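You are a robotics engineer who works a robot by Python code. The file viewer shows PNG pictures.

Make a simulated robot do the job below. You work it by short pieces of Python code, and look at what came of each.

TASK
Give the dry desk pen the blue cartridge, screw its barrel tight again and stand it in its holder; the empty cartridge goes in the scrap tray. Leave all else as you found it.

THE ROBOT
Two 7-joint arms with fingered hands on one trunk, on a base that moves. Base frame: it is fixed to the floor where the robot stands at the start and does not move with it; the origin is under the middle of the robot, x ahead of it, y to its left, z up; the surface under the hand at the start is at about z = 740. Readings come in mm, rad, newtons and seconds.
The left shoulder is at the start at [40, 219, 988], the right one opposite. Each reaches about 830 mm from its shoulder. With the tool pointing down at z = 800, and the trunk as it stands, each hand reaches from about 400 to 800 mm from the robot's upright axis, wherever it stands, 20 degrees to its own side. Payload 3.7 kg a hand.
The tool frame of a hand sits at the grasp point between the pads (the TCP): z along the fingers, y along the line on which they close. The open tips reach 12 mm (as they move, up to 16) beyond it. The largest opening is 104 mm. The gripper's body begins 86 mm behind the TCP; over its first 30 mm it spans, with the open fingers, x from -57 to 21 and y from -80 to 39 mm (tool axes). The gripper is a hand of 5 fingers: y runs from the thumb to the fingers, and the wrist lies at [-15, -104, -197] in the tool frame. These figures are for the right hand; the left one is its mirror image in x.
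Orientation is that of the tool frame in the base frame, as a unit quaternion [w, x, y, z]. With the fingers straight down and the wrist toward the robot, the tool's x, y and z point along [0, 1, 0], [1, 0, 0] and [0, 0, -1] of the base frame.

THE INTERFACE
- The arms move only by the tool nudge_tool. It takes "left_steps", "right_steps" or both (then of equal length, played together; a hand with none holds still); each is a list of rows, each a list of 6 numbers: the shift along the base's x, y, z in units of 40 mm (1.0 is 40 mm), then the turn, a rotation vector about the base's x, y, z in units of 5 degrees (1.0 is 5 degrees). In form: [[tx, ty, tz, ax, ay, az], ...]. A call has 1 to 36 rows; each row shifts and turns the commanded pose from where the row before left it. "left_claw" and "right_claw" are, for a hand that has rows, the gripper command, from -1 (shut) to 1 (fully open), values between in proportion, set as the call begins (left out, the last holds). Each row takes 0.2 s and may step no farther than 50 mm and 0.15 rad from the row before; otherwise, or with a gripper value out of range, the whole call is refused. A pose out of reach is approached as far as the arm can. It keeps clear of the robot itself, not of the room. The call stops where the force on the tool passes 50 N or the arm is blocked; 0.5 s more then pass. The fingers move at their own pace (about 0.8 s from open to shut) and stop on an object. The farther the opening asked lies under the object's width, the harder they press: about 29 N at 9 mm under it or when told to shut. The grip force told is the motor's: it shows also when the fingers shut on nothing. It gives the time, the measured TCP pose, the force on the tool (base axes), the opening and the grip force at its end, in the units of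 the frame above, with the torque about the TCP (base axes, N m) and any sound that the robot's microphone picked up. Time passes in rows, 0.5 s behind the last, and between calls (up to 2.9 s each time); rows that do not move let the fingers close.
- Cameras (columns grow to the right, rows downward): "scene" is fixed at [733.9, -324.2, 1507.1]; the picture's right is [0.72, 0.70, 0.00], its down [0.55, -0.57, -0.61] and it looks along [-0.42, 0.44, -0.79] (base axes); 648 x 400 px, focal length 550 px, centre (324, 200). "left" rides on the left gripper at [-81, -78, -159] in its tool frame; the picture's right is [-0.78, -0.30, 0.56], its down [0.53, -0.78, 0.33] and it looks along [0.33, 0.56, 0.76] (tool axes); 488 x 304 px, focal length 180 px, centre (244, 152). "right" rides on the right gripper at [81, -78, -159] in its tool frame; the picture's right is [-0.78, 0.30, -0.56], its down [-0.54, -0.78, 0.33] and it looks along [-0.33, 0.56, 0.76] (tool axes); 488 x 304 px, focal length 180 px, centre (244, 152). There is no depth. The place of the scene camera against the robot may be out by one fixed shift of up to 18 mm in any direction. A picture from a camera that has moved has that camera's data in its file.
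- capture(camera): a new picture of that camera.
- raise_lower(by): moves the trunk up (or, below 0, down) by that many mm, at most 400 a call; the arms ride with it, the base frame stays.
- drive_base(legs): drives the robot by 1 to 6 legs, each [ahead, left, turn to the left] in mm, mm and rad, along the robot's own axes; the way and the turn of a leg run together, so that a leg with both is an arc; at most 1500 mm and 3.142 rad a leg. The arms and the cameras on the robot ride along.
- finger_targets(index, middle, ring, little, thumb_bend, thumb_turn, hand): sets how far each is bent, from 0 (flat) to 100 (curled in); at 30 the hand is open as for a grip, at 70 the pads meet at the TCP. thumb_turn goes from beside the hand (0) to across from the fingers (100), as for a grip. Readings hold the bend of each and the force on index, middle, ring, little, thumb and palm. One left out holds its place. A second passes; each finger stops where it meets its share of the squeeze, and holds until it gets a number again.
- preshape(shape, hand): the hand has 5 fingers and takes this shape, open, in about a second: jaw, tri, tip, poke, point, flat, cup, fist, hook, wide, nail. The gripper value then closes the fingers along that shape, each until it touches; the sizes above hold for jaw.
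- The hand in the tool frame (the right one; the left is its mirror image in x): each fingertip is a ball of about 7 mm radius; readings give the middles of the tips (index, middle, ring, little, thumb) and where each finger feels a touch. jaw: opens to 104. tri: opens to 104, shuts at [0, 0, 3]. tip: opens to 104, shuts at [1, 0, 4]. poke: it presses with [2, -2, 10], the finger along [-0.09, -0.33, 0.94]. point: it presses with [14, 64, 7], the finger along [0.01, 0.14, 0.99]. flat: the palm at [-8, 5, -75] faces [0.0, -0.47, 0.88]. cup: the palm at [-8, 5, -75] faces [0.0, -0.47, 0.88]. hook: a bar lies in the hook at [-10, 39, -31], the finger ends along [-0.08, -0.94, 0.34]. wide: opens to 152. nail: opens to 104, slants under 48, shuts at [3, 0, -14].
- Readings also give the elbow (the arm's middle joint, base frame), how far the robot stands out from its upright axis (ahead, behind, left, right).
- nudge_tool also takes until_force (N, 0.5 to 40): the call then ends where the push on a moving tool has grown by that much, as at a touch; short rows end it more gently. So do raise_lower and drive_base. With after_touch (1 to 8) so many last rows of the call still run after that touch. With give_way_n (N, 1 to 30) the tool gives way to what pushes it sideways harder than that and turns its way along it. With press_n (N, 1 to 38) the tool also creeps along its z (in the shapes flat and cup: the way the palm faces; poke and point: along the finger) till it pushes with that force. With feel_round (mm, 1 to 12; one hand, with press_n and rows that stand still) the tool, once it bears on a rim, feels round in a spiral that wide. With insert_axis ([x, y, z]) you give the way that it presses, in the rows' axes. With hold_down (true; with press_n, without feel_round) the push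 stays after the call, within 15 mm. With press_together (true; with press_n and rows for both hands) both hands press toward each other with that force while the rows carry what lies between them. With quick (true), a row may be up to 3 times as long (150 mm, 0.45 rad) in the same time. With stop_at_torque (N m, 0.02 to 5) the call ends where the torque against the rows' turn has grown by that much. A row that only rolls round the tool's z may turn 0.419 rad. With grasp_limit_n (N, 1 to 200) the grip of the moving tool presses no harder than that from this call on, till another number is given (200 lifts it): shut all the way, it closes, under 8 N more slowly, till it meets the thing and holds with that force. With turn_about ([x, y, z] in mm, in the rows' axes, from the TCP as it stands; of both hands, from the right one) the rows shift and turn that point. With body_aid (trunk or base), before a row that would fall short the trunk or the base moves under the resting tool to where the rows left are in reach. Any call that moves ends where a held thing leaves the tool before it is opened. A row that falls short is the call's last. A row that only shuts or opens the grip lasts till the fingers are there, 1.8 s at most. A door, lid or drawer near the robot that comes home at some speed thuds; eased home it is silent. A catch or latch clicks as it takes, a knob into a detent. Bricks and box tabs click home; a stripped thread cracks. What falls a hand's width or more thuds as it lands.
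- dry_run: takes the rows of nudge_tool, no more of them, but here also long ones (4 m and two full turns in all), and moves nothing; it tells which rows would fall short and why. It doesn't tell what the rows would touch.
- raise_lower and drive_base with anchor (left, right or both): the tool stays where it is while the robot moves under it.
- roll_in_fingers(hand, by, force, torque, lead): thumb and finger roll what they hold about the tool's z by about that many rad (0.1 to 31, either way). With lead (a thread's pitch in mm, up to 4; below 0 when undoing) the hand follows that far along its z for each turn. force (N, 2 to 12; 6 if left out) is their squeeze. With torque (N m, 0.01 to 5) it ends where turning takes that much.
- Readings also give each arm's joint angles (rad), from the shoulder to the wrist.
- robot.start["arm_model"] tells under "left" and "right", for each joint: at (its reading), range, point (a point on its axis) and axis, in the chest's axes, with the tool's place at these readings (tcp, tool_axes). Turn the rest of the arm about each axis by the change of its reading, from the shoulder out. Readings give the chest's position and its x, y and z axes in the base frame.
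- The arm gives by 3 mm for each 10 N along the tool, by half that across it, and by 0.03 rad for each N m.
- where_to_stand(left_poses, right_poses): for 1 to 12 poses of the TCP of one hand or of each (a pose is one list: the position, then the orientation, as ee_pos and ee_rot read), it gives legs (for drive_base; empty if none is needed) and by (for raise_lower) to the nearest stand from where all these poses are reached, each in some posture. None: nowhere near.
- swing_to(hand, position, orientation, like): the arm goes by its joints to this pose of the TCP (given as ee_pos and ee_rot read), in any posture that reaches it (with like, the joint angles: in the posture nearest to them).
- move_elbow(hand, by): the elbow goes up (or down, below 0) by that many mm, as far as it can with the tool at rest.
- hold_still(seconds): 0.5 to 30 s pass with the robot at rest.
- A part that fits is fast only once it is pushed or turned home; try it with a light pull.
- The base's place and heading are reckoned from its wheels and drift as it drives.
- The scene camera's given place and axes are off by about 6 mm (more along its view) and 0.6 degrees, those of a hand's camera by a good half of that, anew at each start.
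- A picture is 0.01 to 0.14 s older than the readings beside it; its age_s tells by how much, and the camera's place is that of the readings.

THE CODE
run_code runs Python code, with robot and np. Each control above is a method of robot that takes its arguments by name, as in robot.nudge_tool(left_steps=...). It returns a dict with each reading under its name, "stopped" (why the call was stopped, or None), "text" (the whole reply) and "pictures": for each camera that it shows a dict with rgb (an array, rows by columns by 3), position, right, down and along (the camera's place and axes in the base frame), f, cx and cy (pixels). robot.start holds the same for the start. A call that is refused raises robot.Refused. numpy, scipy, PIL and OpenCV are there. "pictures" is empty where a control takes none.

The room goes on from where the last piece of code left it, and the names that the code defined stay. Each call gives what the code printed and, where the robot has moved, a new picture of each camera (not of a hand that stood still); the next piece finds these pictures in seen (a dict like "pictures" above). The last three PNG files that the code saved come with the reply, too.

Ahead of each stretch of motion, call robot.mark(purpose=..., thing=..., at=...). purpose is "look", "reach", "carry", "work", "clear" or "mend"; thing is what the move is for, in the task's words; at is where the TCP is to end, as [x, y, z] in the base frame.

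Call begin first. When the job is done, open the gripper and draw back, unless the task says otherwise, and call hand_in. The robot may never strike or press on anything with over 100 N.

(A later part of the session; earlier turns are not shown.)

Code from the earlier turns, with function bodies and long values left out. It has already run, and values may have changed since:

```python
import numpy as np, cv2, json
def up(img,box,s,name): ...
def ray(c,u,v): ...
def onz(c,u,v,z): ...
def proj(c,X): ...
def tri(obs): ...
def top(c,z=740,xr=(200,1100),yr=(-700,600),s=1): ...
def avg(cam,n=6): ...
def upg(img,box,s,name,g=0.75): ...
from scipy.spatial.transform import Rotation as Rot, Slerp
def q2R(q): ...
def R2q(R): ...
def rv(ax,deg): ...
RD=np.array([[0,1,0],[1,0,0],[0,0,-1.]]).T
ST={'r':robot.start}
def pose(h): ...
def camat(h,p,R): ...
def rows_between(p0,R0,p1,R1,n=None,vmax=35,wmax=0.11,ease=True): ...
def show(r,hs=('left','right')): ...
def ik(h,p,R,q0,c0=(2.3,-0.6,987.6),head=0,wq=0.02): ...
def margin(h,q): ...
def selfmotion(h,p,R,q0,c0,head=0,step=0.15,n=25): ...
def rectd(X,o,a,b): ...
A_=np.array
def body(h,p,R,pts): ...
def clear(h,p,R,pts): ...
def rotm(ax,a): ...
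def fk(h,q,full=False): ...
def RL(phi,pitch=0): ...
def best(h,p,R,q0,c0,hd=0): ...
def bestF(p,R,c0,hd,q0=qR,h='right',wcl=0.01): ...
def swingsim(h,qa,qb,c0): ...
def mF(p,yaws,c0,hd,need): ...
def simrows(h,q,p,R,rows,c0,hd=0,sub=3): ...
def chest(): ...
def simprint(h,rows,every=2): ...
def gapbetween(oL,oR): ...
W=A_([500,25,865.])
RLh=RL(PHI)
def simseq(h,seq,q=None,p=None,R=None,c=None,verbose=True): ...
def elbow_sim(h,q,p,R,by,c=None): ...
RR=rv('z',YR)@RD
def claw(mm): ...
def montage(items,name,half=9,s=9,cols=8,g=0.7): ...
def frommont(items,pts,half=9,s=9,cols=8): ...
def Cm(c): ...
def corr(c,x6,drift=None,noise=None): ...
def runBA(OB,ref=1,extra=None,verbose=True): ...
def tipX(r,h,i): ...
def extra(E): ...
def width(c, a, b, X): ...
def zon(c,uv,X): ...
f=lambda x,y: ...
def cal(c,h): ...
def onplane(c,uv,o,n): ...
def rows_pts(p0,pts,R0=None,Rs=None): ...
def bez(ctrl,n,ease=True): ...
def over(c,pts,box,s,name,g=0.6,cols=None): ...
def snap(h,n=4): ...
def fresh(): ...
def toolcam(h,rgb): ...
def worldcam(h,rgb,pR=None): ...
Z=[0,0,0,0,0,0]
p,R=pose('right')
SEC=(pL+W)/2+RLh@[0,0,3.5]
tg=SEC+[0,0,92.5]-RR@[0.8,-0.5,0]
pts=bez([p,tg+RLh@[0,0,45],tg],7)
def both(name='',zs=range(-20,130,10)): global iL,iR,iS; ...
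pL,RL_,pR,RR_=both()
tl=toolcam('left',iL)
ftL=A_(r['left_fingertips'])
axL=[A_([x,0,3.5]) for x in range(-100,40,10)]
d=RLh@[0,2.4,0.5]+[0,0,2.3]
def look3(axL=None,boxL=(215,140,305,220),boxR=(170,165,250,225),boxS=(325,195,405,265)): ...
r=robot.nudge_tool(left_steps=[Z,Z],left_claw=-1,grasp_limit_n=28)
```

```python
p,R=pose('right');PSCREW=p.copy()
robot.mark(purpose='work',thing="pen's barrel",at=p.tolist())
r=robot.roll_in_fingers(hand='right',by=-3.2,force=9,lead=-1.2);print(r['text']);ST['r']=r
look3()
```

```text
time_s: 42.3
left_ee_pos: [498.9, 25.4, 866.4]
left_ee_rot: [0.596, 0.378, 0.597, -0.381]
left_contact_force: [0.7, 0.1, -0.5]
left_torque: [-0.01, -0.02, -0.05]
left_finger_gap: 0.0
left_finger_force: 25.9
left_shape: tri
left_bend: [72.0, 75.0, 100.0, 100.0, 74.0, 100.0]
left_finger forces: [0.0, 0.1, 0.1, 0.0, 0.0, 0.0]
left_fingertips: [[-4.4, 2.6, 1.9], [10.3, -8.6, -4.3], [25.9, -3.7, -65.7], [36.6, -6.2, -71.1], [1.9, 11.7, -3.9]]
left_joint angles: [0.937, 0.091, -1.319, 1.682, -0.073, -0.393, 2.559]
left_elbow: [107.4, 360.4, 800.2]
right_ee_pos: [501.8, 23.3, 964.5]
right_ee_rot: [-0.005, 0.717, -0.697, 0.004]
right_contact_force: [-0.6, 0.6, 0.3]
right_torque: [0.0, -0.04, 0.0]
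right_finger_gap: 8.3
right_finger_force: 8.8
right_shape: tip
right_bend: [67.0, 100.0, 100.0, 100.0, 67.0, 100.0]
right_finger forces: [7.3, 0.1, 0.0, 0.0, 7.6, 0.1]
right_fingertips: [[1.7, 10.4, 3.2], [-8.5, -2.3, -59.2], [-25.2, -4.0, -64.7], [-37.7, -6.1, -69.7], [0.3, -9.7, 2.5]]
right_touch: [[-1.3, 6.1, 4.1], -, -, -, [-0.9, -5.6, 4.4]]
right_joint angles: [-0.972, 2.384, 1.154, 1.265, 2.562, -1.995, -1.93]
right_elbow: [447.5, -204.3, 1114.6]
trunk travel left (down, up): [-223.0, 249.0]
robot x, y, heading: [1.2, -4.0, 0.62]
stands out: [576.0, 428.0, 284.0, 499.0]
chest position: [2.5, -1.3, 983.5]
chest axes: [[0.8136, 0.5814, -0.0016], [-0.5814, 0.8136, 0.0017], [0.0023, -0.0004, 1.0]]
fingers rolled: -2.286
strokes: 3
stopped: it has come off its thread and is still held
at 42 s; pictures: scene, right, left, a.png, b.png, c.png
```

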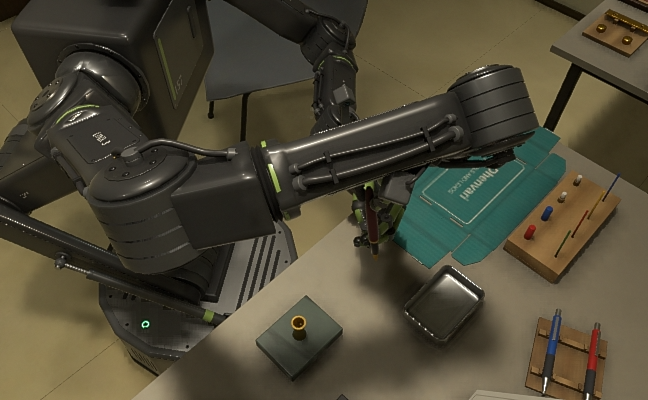

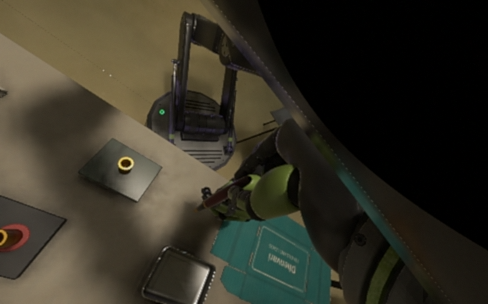

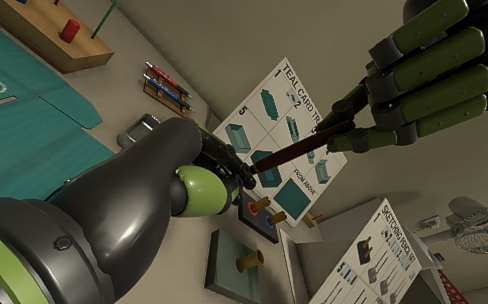

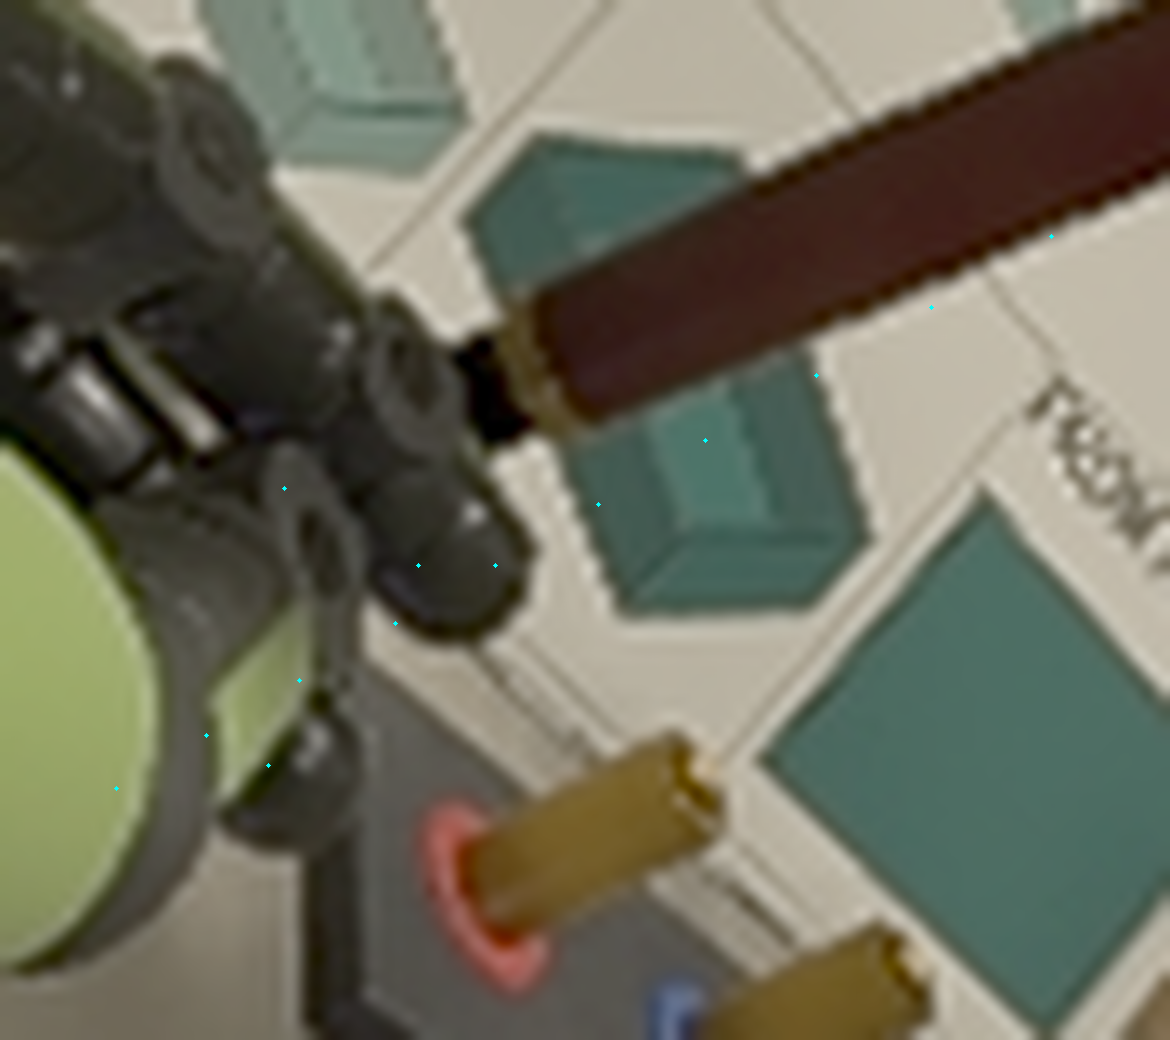

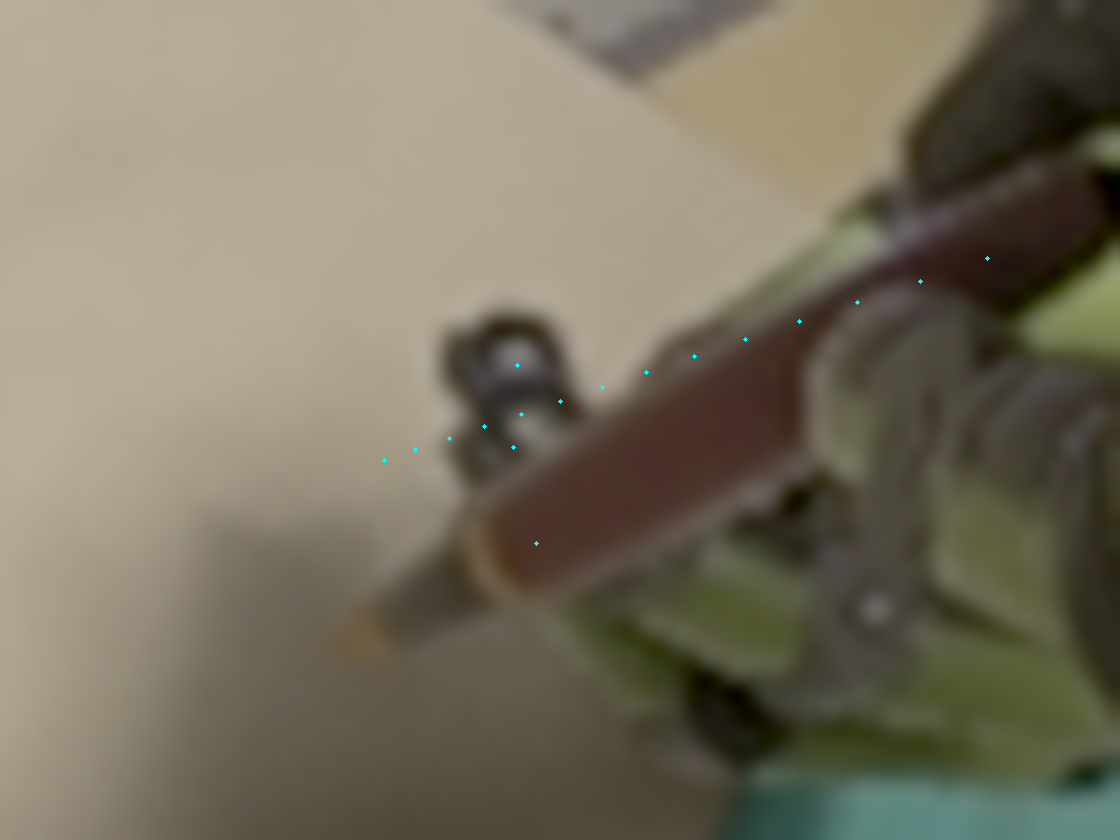

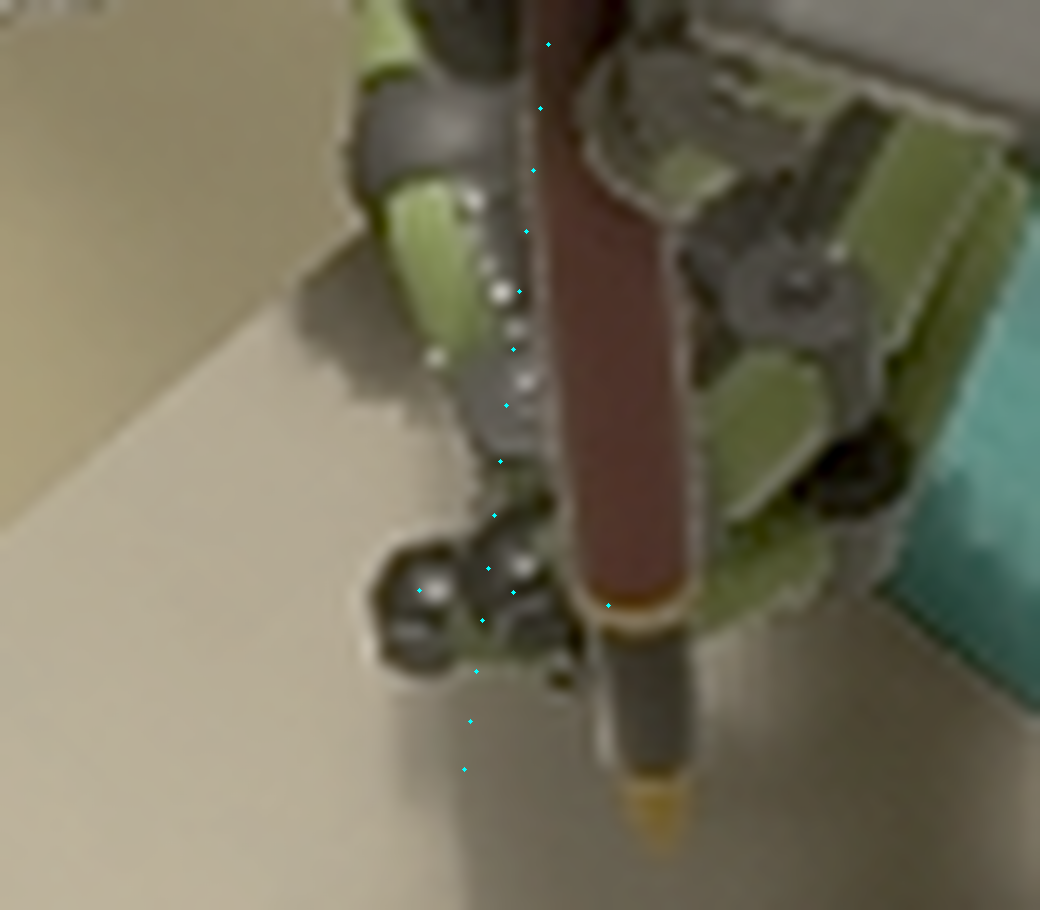

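```python
def plane(c,a,b):
    p,d1=ray(c,*a);_,d2=ray(c,*b);n=np.cross(d1,d2);return p,n/np.linalg.norm(n)
def line_from(planes,zs):
    out=[]
    for z in zs:
        A=A_([n[:2] for p,n in planes]);b=A_([n@p-n[2]*z for p,n in planes])
        xy=np.linalg.lstsq(A,b,rcond=None)[0];out.append((np.r_[xy,z],(A@xy-b).round(1)))
    return out
cl=worldcam('left',iL);cr=worldcam('right',iR);cs=cal(iS,'scene')
fl=lambda x,y:(215+x/13,140+y/13);fr=lambda x,y:(170+x/14,165+y/14);fs=lambda x,y:(325+x/13,195+y/13)
pls=[plane(cl,fl(535,370),fl(1100,120)),plane(cr,fr(385,625),fr(760,415)),plane(cs,fs(650,770),fs(614,300))]
ln=line_from(pls,[870,961]);print(ln)
p,R=pose('right');a=ln[0][0]-ln[1][0];a/=np.linalg.norm(a)
print('in R tool: pinch pt',(R.T@(ln[1][0]-p)).round(1),'dir',(R.T@a).round(3),'world dir',a.round(3))
print('band',tri([(cl,*fl(535,370)),(cr,*fr(495,552)),(cs,*fs(632,595))]))
pL,RL_=pose('left');print('section in L tool',(RL_.T@(ln[0][0]-pL)).round(1))
upg(iL,(290,90,400,180),10,'a.png',0.5);upg(iR,(180,150,280,230),12,'b.png',0.55)
```

```text
[(array([524.18913717,  20.84114429, 870.        ]), array([0., 0., 0.])), (array([517.27983037,  12.66768201, 961.        ]), array([-0.8, -0.7, -0.1]))]
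in R tool: pinch pt [ 11.1 -15.1   3.7] dir [-0.086 -0.065  0.994] world dir [ 0.075  0.089 -0.993]
band (array([516.04399248,  24.88179423, 884.12650768]), [array([0.2, 0. ]), array([0.7, 0.4]), array([-0.6,  0.6])])
section in L tool [-3.7 21.  14.8]
at 42 s; pictures: a.png, b.png
```

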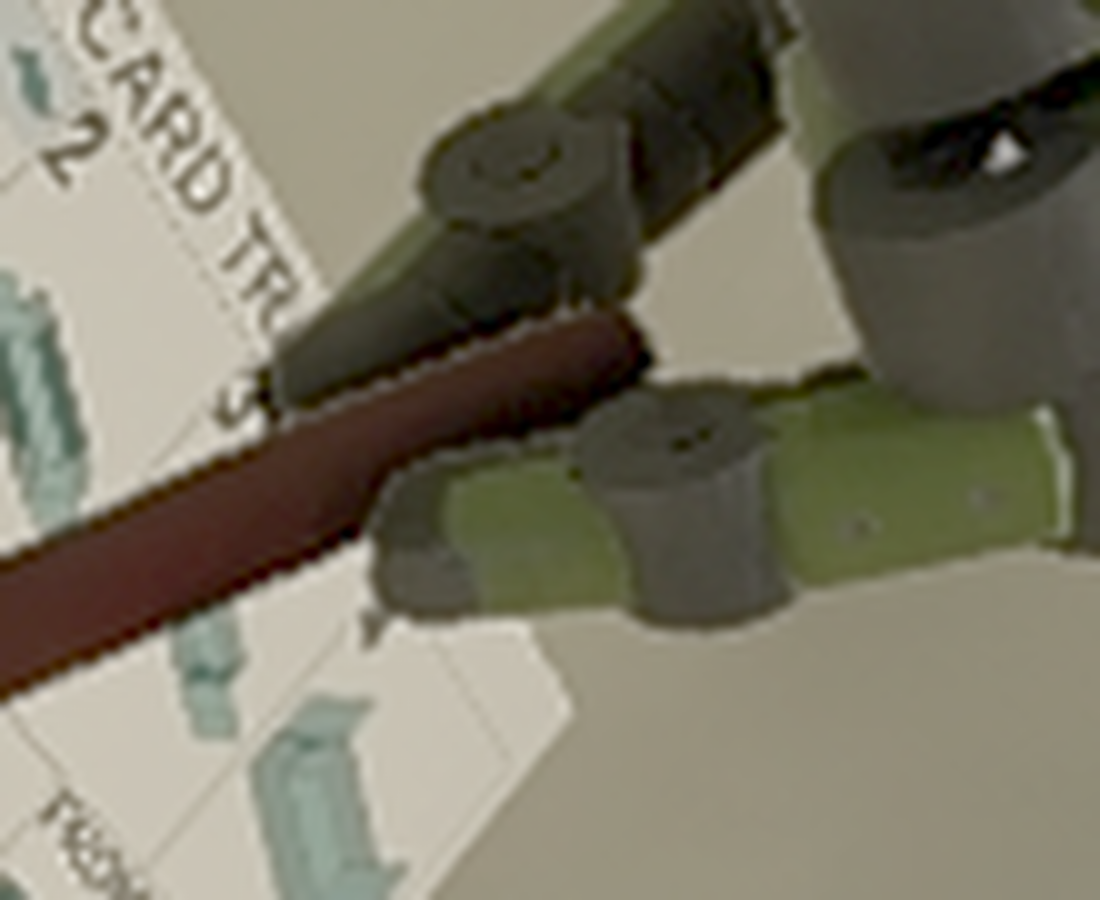

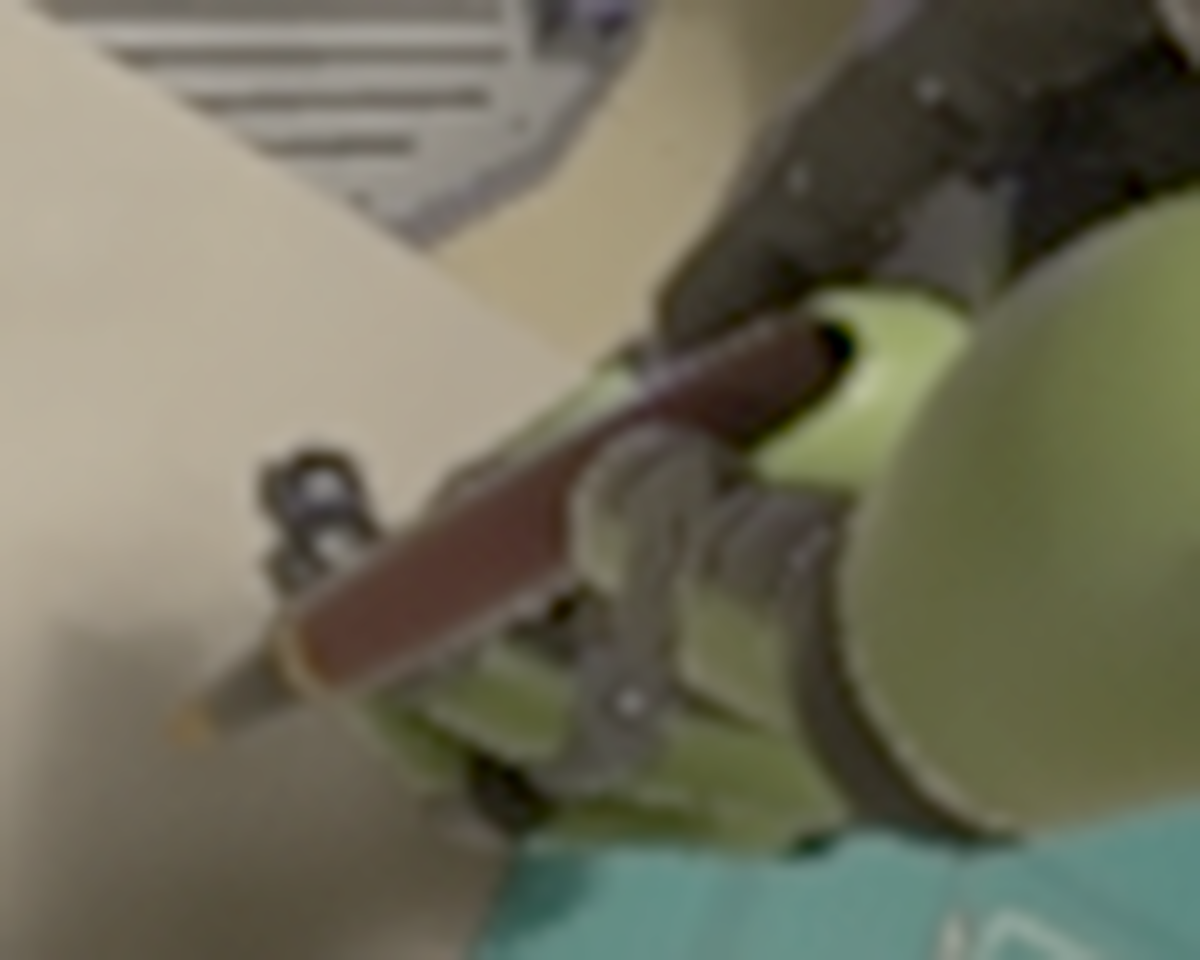

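```python
p,R=pose('right')
band=A_([516.0,24.9,884.1]);Pt=A_([-2.5,0.3,3.5]);Bt=R.T@(band-p);at=(Bt-Pt)/np.linalg.norm(Bt-Pt);St=Bt+at*14.3
print(Bt.round(1),at.round(3),St.round(1))
def yaw_of(R): return (np.degrees(np.arctan2(R[1,1],R[0,1]))+90)%360-90
def align(a,b):
    v=np.cross(a,b);s=np.linalg.norm(v);return v/s*np.arctan2(s,a@b) if s>1e-9 else np.zeros(3)
def smooth(n): s=np.arange(1,n+1)/n;return 0.5*s+0.5*(3*s**2-2*s**3)
W2=A_([500,25,828.])
S0_=p+R@St;S1_=W2+RLh@[0,0,40]
tw=align(R@at,A_([0,0,-1.]));dy=60-yaw_of(R);n=21
Sp=bez([S0_,S0_+RLh@[0,8,45],S1_+RLh@[0,0,10],S1_],n,ease=False);Rs=[rv('z',dy*s)@Rot.from_rotvec(tw*s).as_matrix()@R for s in smooth(n)]
pts=[S-Rk@St for S,Rk in zip(Sp,Rs)]
rowsB=rows_pts(p,pts,R,Rs);o=simprint('right',rowsB,4)
print(max(np.linalg.norm(r_[3:]) for r_ in rowsB)*np.radians(5))
q,e,_,p2,R2=o[-1]
for zz in (922,):
    seq=[((501,22,zz),rv('z',y)@RD) for y in (60,20,-20,-40,20,100,160,100,20,-20,60,160)]
    simseq('right',seq,q,p2,R2)
print(robot.dry_run(right_steps=rowsB)['text'])
```

```text
[ -1.1 -13.2  80.6] [ 0.018 -0.173  0.985] [ -0.8 -15.7  94.7]
0 [504.  21. 964.] [-0.97  2.37  1.15  1.26  2.57 -1.98 -1.9 ] m 0.03 e 0.0 elb [ 447. -208. 1113.] wr [ 607.   33. 1163.] cl 173 low 942
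4 [514.  14. 963.] [-0.94  2.27  1.1   1.29  2.61 -1.82 -1.66] m 0.18 e 0.0 elb [ 442. -240. 1107.] wr [ 621.  -13. 1157.] cl 162 low 941
8 [523.   5. 956.] [-0.84  2.09  1.04  1.44  2.58 -1.55 -1.31] m 0.28 e 0.0 elb [ 426. -295. 1092.] wr [ 611.  -74. 1147.] cl 142 low 934
12 [526.  -5. 946.] [-0.68  1.87  0.96  1.7   2.37 -1.25 -0.83] m 0.47 e 0.0 elb [ 397. -354. 1062.] wr [ 567. -124. 1131.] cl 132 low 924
16 [523. -12. 934.] [-0.54  1.68  0.92  1.98  1.97 -1.09 -0.22] m 0.53 e 0.0 elb [ 373. -390. 1023.] wr [ 505. -144. 1114.] cl 146 low 912
20 [514. -11. 924.] [-0.5   1.62  0.91  2.18  1.62 -1.09  0.28] m 0.33 e 0.0 elb [ 366. -398. 1007.] wr [ 456. -135. 1100.] cl 163 low 902
0.12678104471929133
[501  22 922] [-0.56  1.88  0.9   2.1   1.74 -1.09  0.38] m 0.37 e 0.0 elb [ 390. -357. 1074.] cl 169 sk 169
[501  22 922] [-0.5   2.08  0.85  2.21  1.47 -1.32  1.33] m 0.3 e 0.0 elb [ 393. -321. 1126.] cl 179 sk 179
[501  22 922] [-0.56  2.39  0.83  2.1   1.61 -1.59  2.04] m 0.18 e 0.0 elb [ 394. -243. 1182.] cl 206 sk 206
[501  22 922] [-0.6   2.51  0.81  1.98  1.76 -1.7   2.31] m 0.06 e 0.0 elb [ 394. -205. 1195.] cl 233 sk 243
[501  22 922] [-0.51  2.08  0.85  2.21  1.46 -1.32  1.33] m 0.07 e 0.0 elb [ 393. -321. 1126.] cl 205 sk 205
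[501  22 922] [-0.75  1.93  1.01  1.83  2.24 -1.17 -0.61] m 0.3 e 0.0 elb [ 407. -338. 1071.] cl 150 sk 150
[501  22 922] [-1.02  2.23  1.15  1.42  2.54 -1.73 -1.64] m 0.14 e 0.0 elb [ 448. -246. 1088.] cl 142 sk 142
[501  22 922] [-0.74  1.93  1.    1.83  2.24 -1.17 -0.61] m 0.14 e 0.0 elb [ 407. -338. 1071.] cl 142 sk 142
[501  22 922] [-0.49  2.09  0.83  2.21  1.47 -1.31  1.33] m 0.3 e 0.0 elb [ 392. -321. 1128.] cl 151 sk 151
[501  22 922] [-0.55  2.39  0.82  2.1   1.62 -1.58  2.04] m 0.17 e 0.0 elb [ 392. -243. 1184.] cl 208 sk 208
[501  22 922] [-0.55  1.89  0.88  2.1   1.74 -1.09  0.38] m 0.19 e 0.0 elb [ 390. -357. 1075.] cl 178 sk 178
[501  22 922] [-1.01  2.23  1.14  1.42  2.54 -1.73 -1.64] m 0.14 e 0.0 elb [ 447. -246. 1089.] cl 143 sk 143
every row is in reach
right fingertips at the last pose, as now bent (base frame): [[520.0, -2.0, 923.0], [516.0, -26.0, 983.0], [528.0, -36.0, 989.0], [537.0, -45.0, 993.0], [511.0, -20.0, 921.0]]
at 42 s; pictures: scene
```

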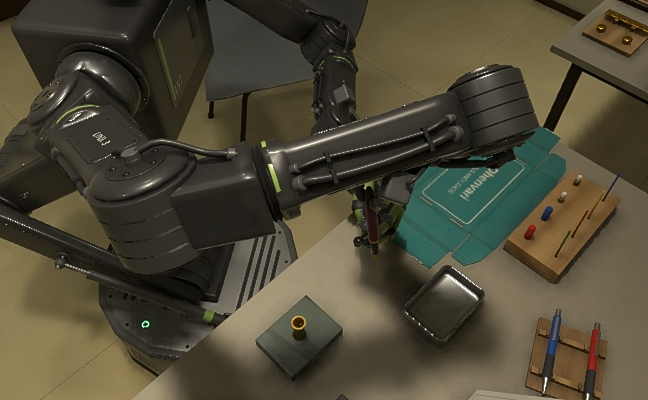

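```python
robot.mark(purpose='mend',thing='desk pen',at=pts[-1].tolist())
r=robot.nudge_tool(right_steps=rowsB[:8]);ST['r']=r;print(r['stopped'],r['right_finger forces'],r.get('right_touch'))
if r['stopped'] is None and r['right_finger forces'][0]>4:
    rowsL=rows_between(*pose('left'),W2,RLh,n=13)
    r=robot.nudge_tool(right_steps=rowsB[8:],left_steps=rowsL,left_claw=claw(24));show(r);print(r['left_fingertips'],r['right_fingertips'],r['right_joint angles'])
pL,RL_,pR,RR_=both()
ax=[pR+RR_@(Pt+at*s) for s in range(-20,130,10)]
over(worldcam('left',iL),ax,(220,130,370,230),8,'a.png');over(worldcam('right',iR),ax,(180,160,270,225),13,'b.png');over(cal(iS,'scene'),ax,(320,200,410,300),11,'c.png')
```

```text
None [3.9, 0.0, 0.1, 0.1, 4.1, 0.1] [[-1.2, 5.7, 2.7], None, None, None, [-0.7, -5.1, 2.9]]
at 45 s; pictures: scene, right, a.png, b.png, c.png
```

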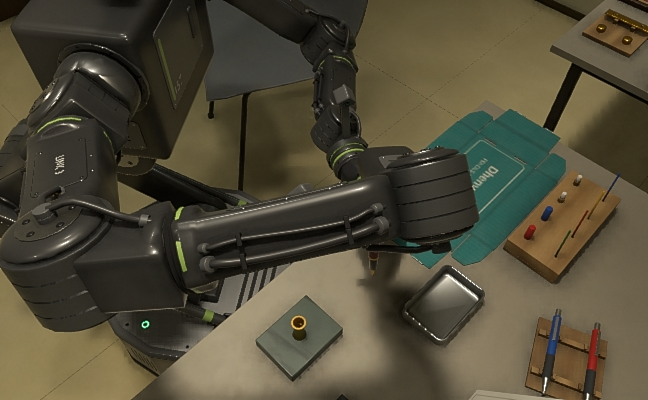

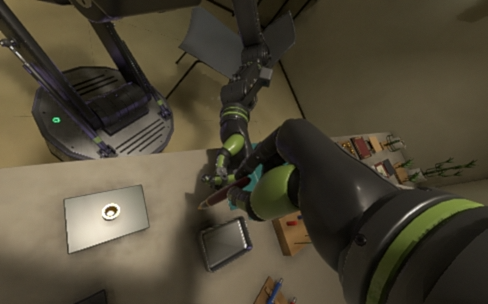

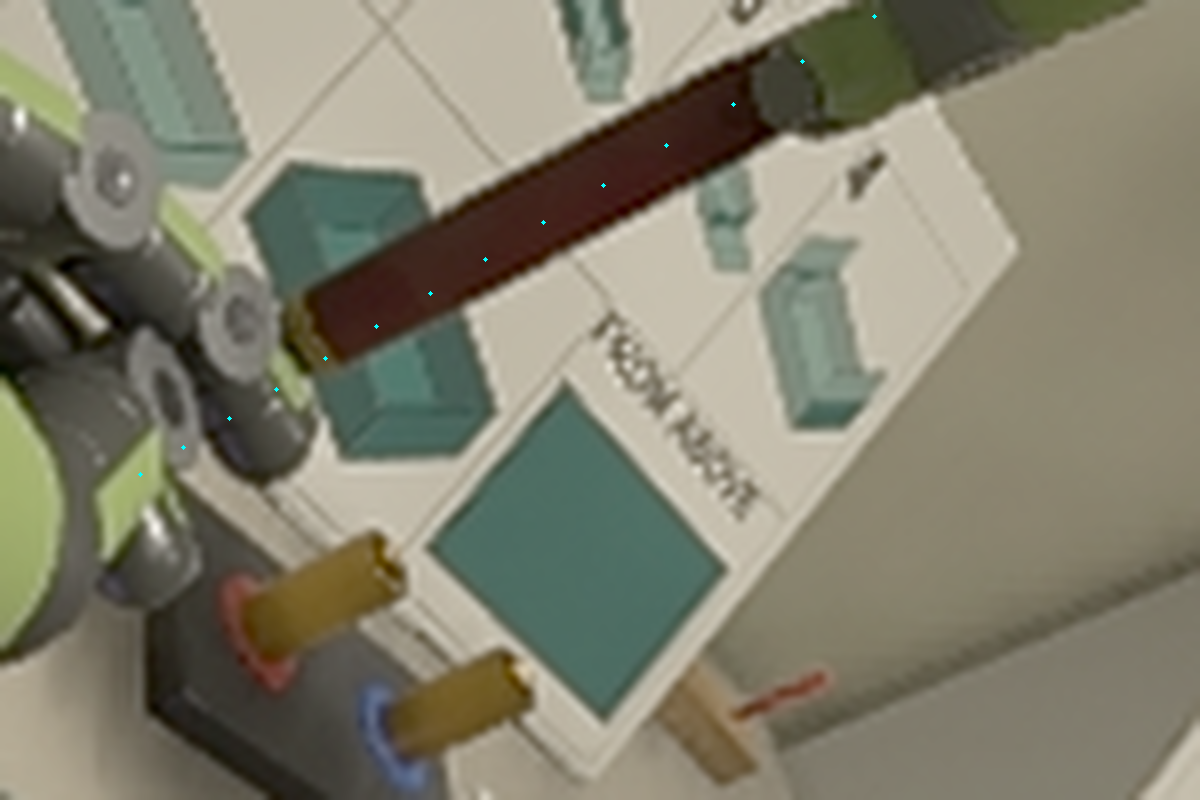

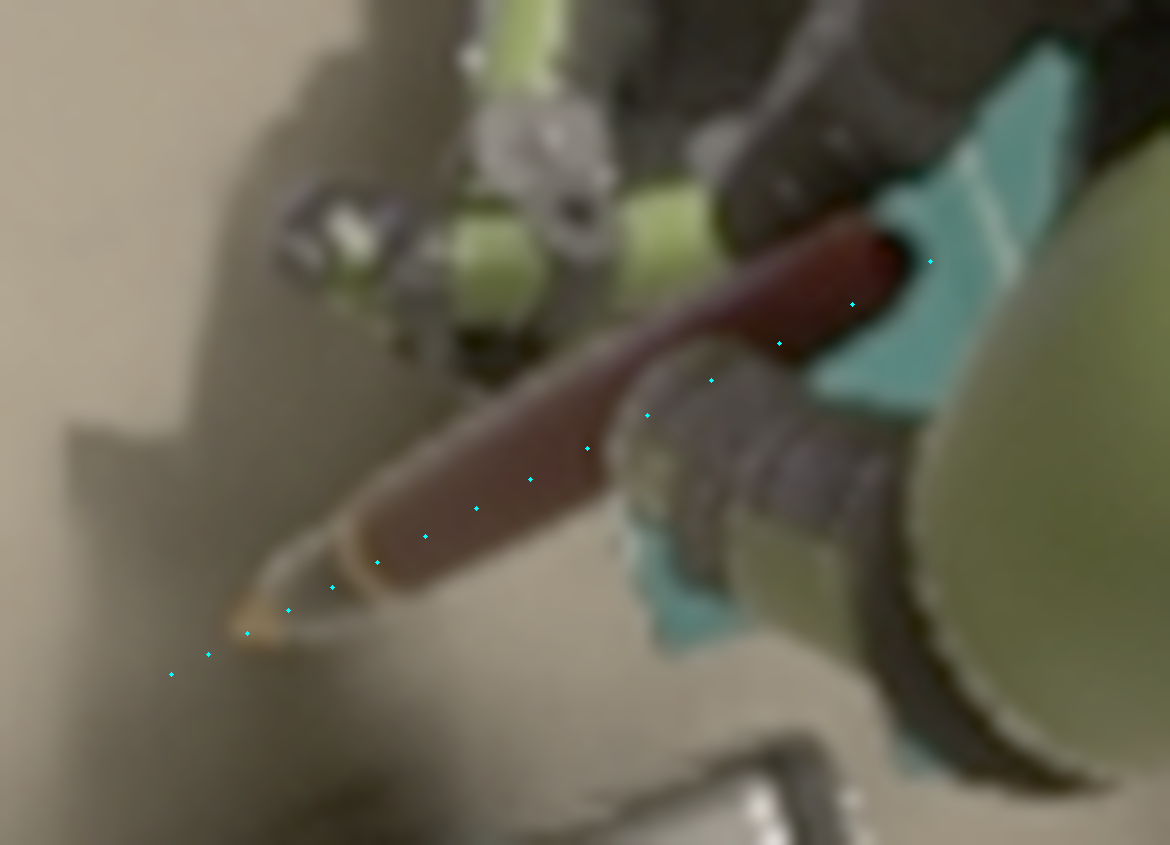

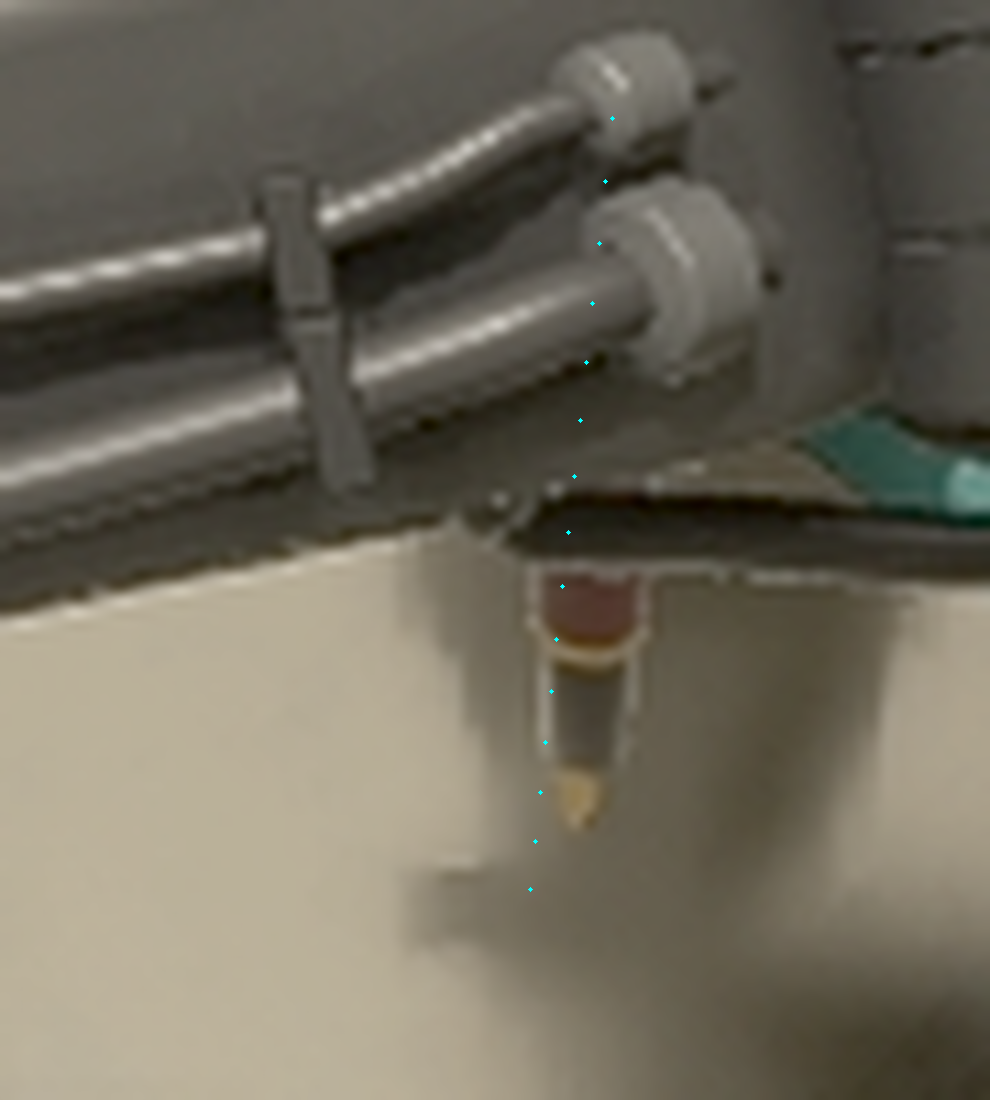

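```python
rowsL=rows_between(*pose('left'),W2,RLh,n=13)
r=robot.nudge_tool(right_steps=rowsB[8:],left_steps=rowsL,left_claw=claw(24));show(r);print(r['left_fingertips'],r['right_fingertips'],r['right_joint angles'])
pL,RL_,pR,RR_=both()
ax=[pR+RR_@(Pt+at*s) for s in range(-20,130,10)]
over(worldcam('left',iL),ax,(220,130,370,230),8,'a.png');over(worldcam('right',iR),ax,(180,160,270,225),13,'b.png');over(cal(iS,'scene'),ax,(310,200,400,300),11,'c.png')
```

```text
t 48.0 stopped None
left pos [500.5, 25.9, 827.5] rot [0.597, 0.382, 0.596, -0.378] F [-1.0, -0.1, 0.4] T [-0.01, 0.02, 0.01] gap 11.4 gf 0.1 ff [0.1, 0.0, 0.0, 0.1, 0.0, 0.1]
right pos [515.6, -10.5, 926.5] rot [0.031, 0.258, 0.962, 0.084] F [0.1, 0.0, 0.0] T [0.0, 0.02, 0.0] gap 10.0 gf 5.1 ff [3.7, 0.1, 0.0, 0.0, 3.9, 0.0]
   right_touch [[-1.4, 5.7, 3.4], None, None, None, [-0.9, -5.6, 3.3]]
   left joints allow a turn about the tool's z of [0.698, -2.793]
   right joints allow a turn about the tool's z of [2.793, -3.316]
[[-8.3, 4.1, -0.4], [10.6, -4.3, -6.7], [24.2, -6.9, -55.5], [36.2, -8.2, -62.1], [-0.3, 8.9, -6.5]] [[1.7, 10.4, 3.2], [-9.0, -3.2, -57.1], [-25.3, -4.6, -63.0], [-37.3, -6.7, -68.6], [-1.4, -10.9, 2.2]] [-0.436, 1.625, 0.853, 2.178, 1.632, -1.086, 0.272]
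at 57 s; pictures: scene, right, left, a.png, b.png, c.png
```

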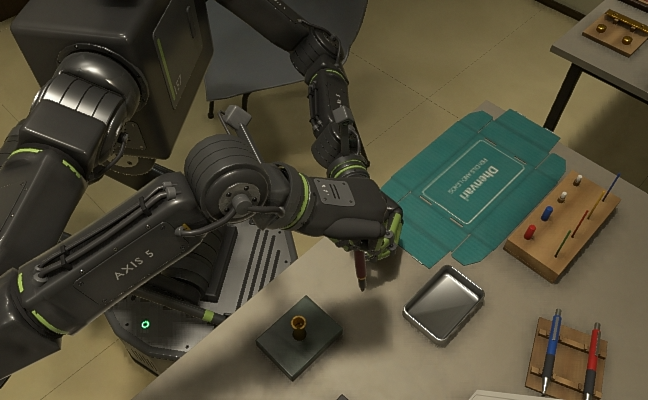

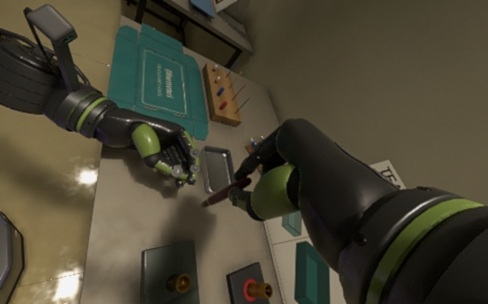

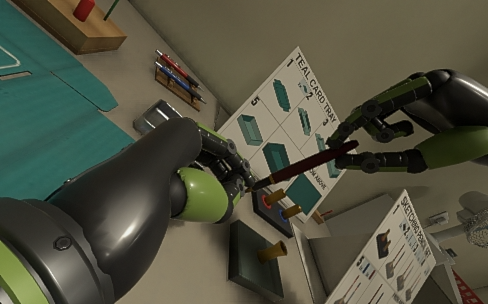

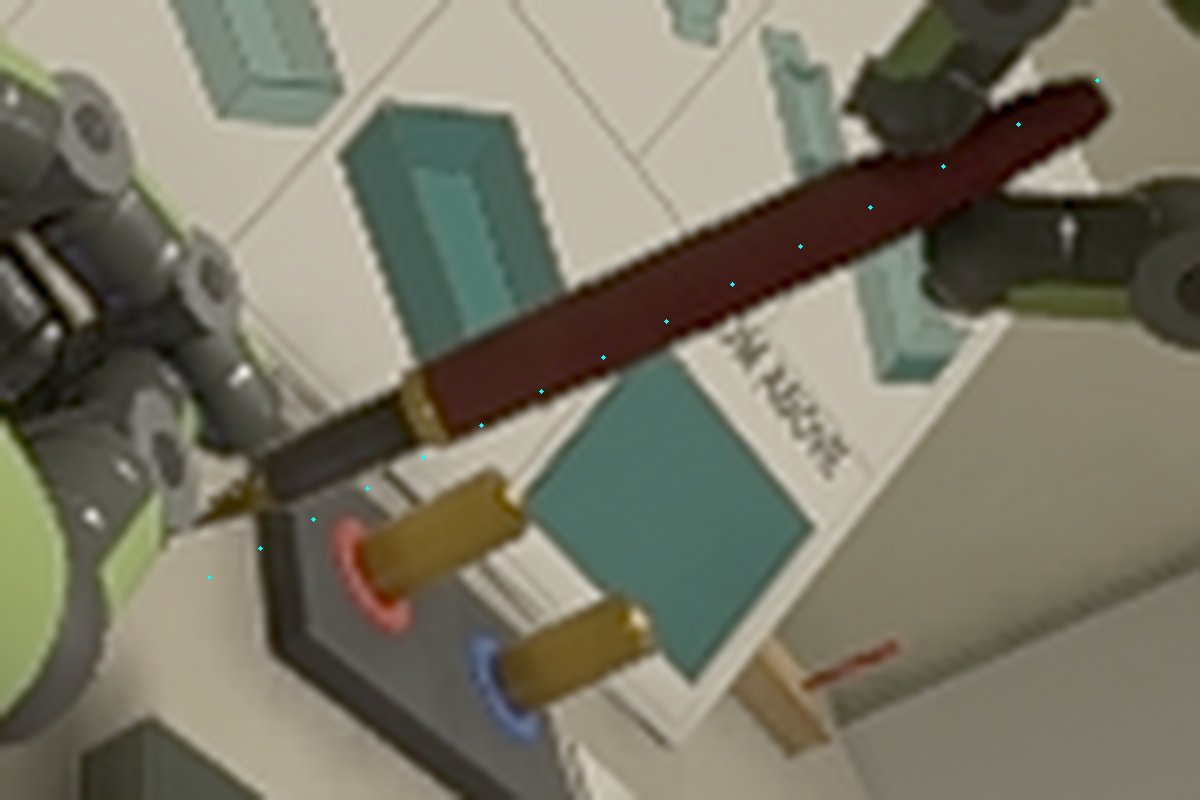

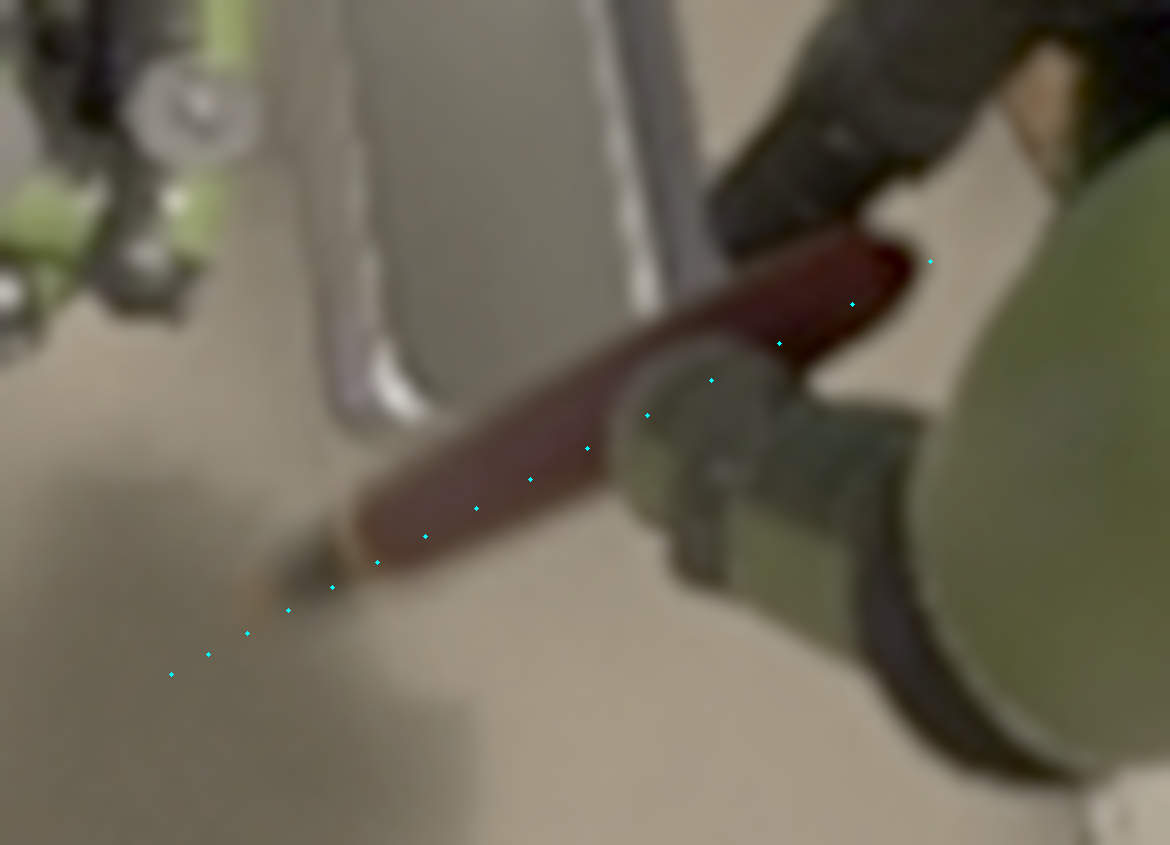

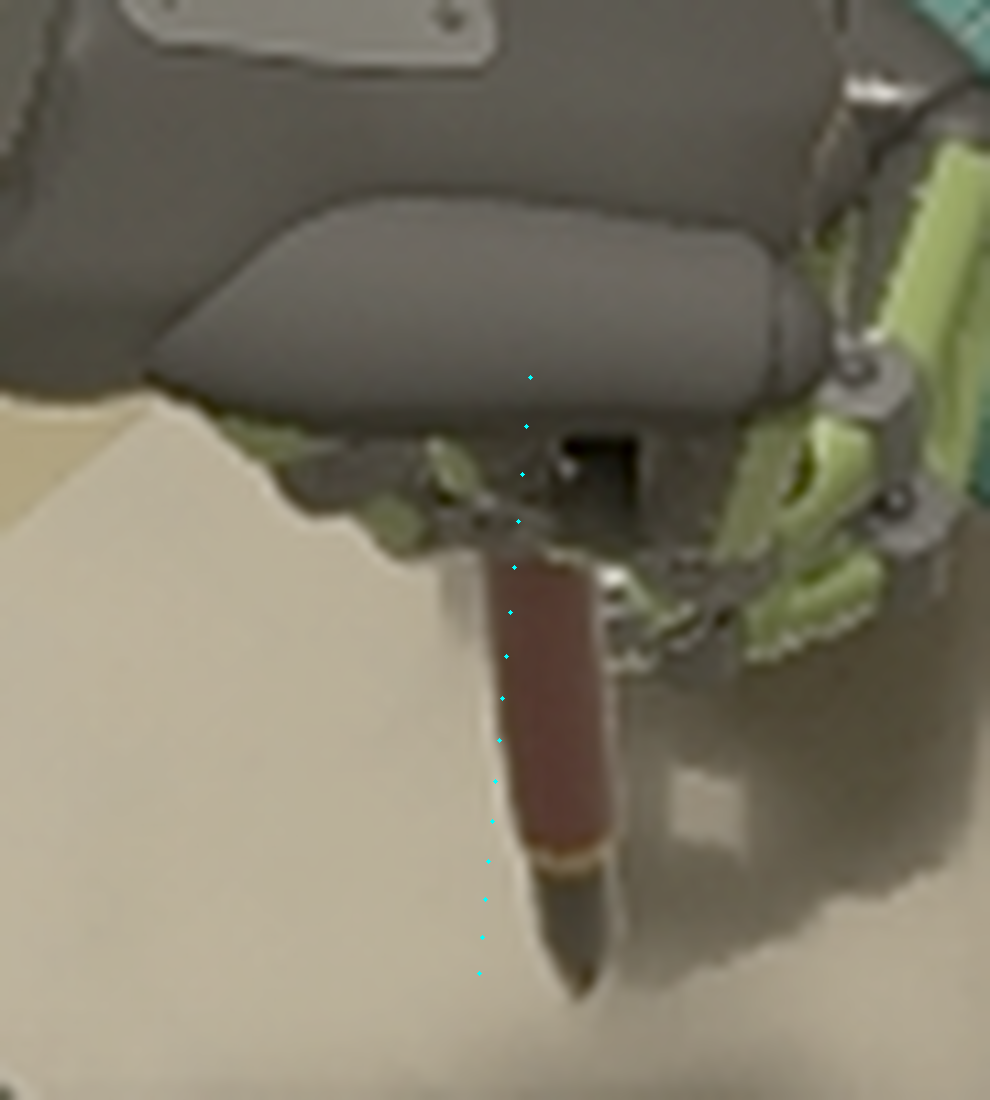

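```python
cl=worldcam('left',iL);cr=worldcam('right',iR);cs=cal(iS,'scene')
fl=lambda x,y:(220+x/8,130+y/8);fr=lambda x,y:(180+x/13,160+y/13);fs=lambda x,y:(310+x/11,200+y/11)
b,e1=tri([(cl,*fl(424,406)),(cr,*fr(368,542)),(cs,*fs(567,843))]);t,e2=tri([(cl,*fl(1098,98)),(cr,*fr(878,262))])
print(b,e1,t,e2,np.linalg.norm(b-t));print('tool',RR_.T@(b-pR),RR_.T@(t-pR))
robot.mark(purpose='mend',thing='left fingers',at=W2.tolist())
r=robot.nudge_tool(left_steps=[Z,Z],left_claw=claw(64));show(r);print(r['left_fingertips'],r['left_bend'])
```

```text
[525.05020109  -6.98671888 844.73871451] [array([-1.6,  0.1]), array([1.6, 0.2]), array([-1.3, -1.2])] [514.52088251 -10.36978027 941.42832879] [array([-0. ,  0.2]), array([ 0.1, -0.2])] 97.32005529432274
tool [-5.07908995 -6.88375233 81.93518199] [  0.75537722   2.23239871 -14.7811452 ]
t 59.1 stopped None
left pos [500.4, 25.7, 827.5] rot [0.597, 0.382, 0.596, -0.378] F [1.7, -0.6, -0.1] T [0.0, 0.04, -0.01] gap 62.8 gf 0.1 ff [0.0, 0.1, 0.0, 0.0, 0.0, 0.0]
right pos [515.7, -10.4, 926.3] rot [0.031, 0.257, 0.962, 0.084] F [0.2, 0.4, -0.3] T [0.01, 0.01, -0.03] gap 9.9 gf 4.5 ff [3.7, 0.0, 0.0, 0.0, 3.8, 0.0]
   left_mean force [0.0, -0.2, 0.02]
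   right_mean force [0.04, 0.14, -0.28]
   right_touch [[-1.3, 5.9, 2.1], None, None, None, [-1.7, -6.0, 3.6]]
   left joints allow a turn about the tool's z of [0.698, -2.793]
[[-8.9, 38.9, 3.8], [8.9, 39.5, 3.6], [24.2, -6.9, -55.5], [36.2, -8.2, -62.1], [0.1, -40.1, 3.5]] [45.0, 46.0, 95.0, 96.0, 47.0, 100.0]
at 59 s; pictures: scene, left
```

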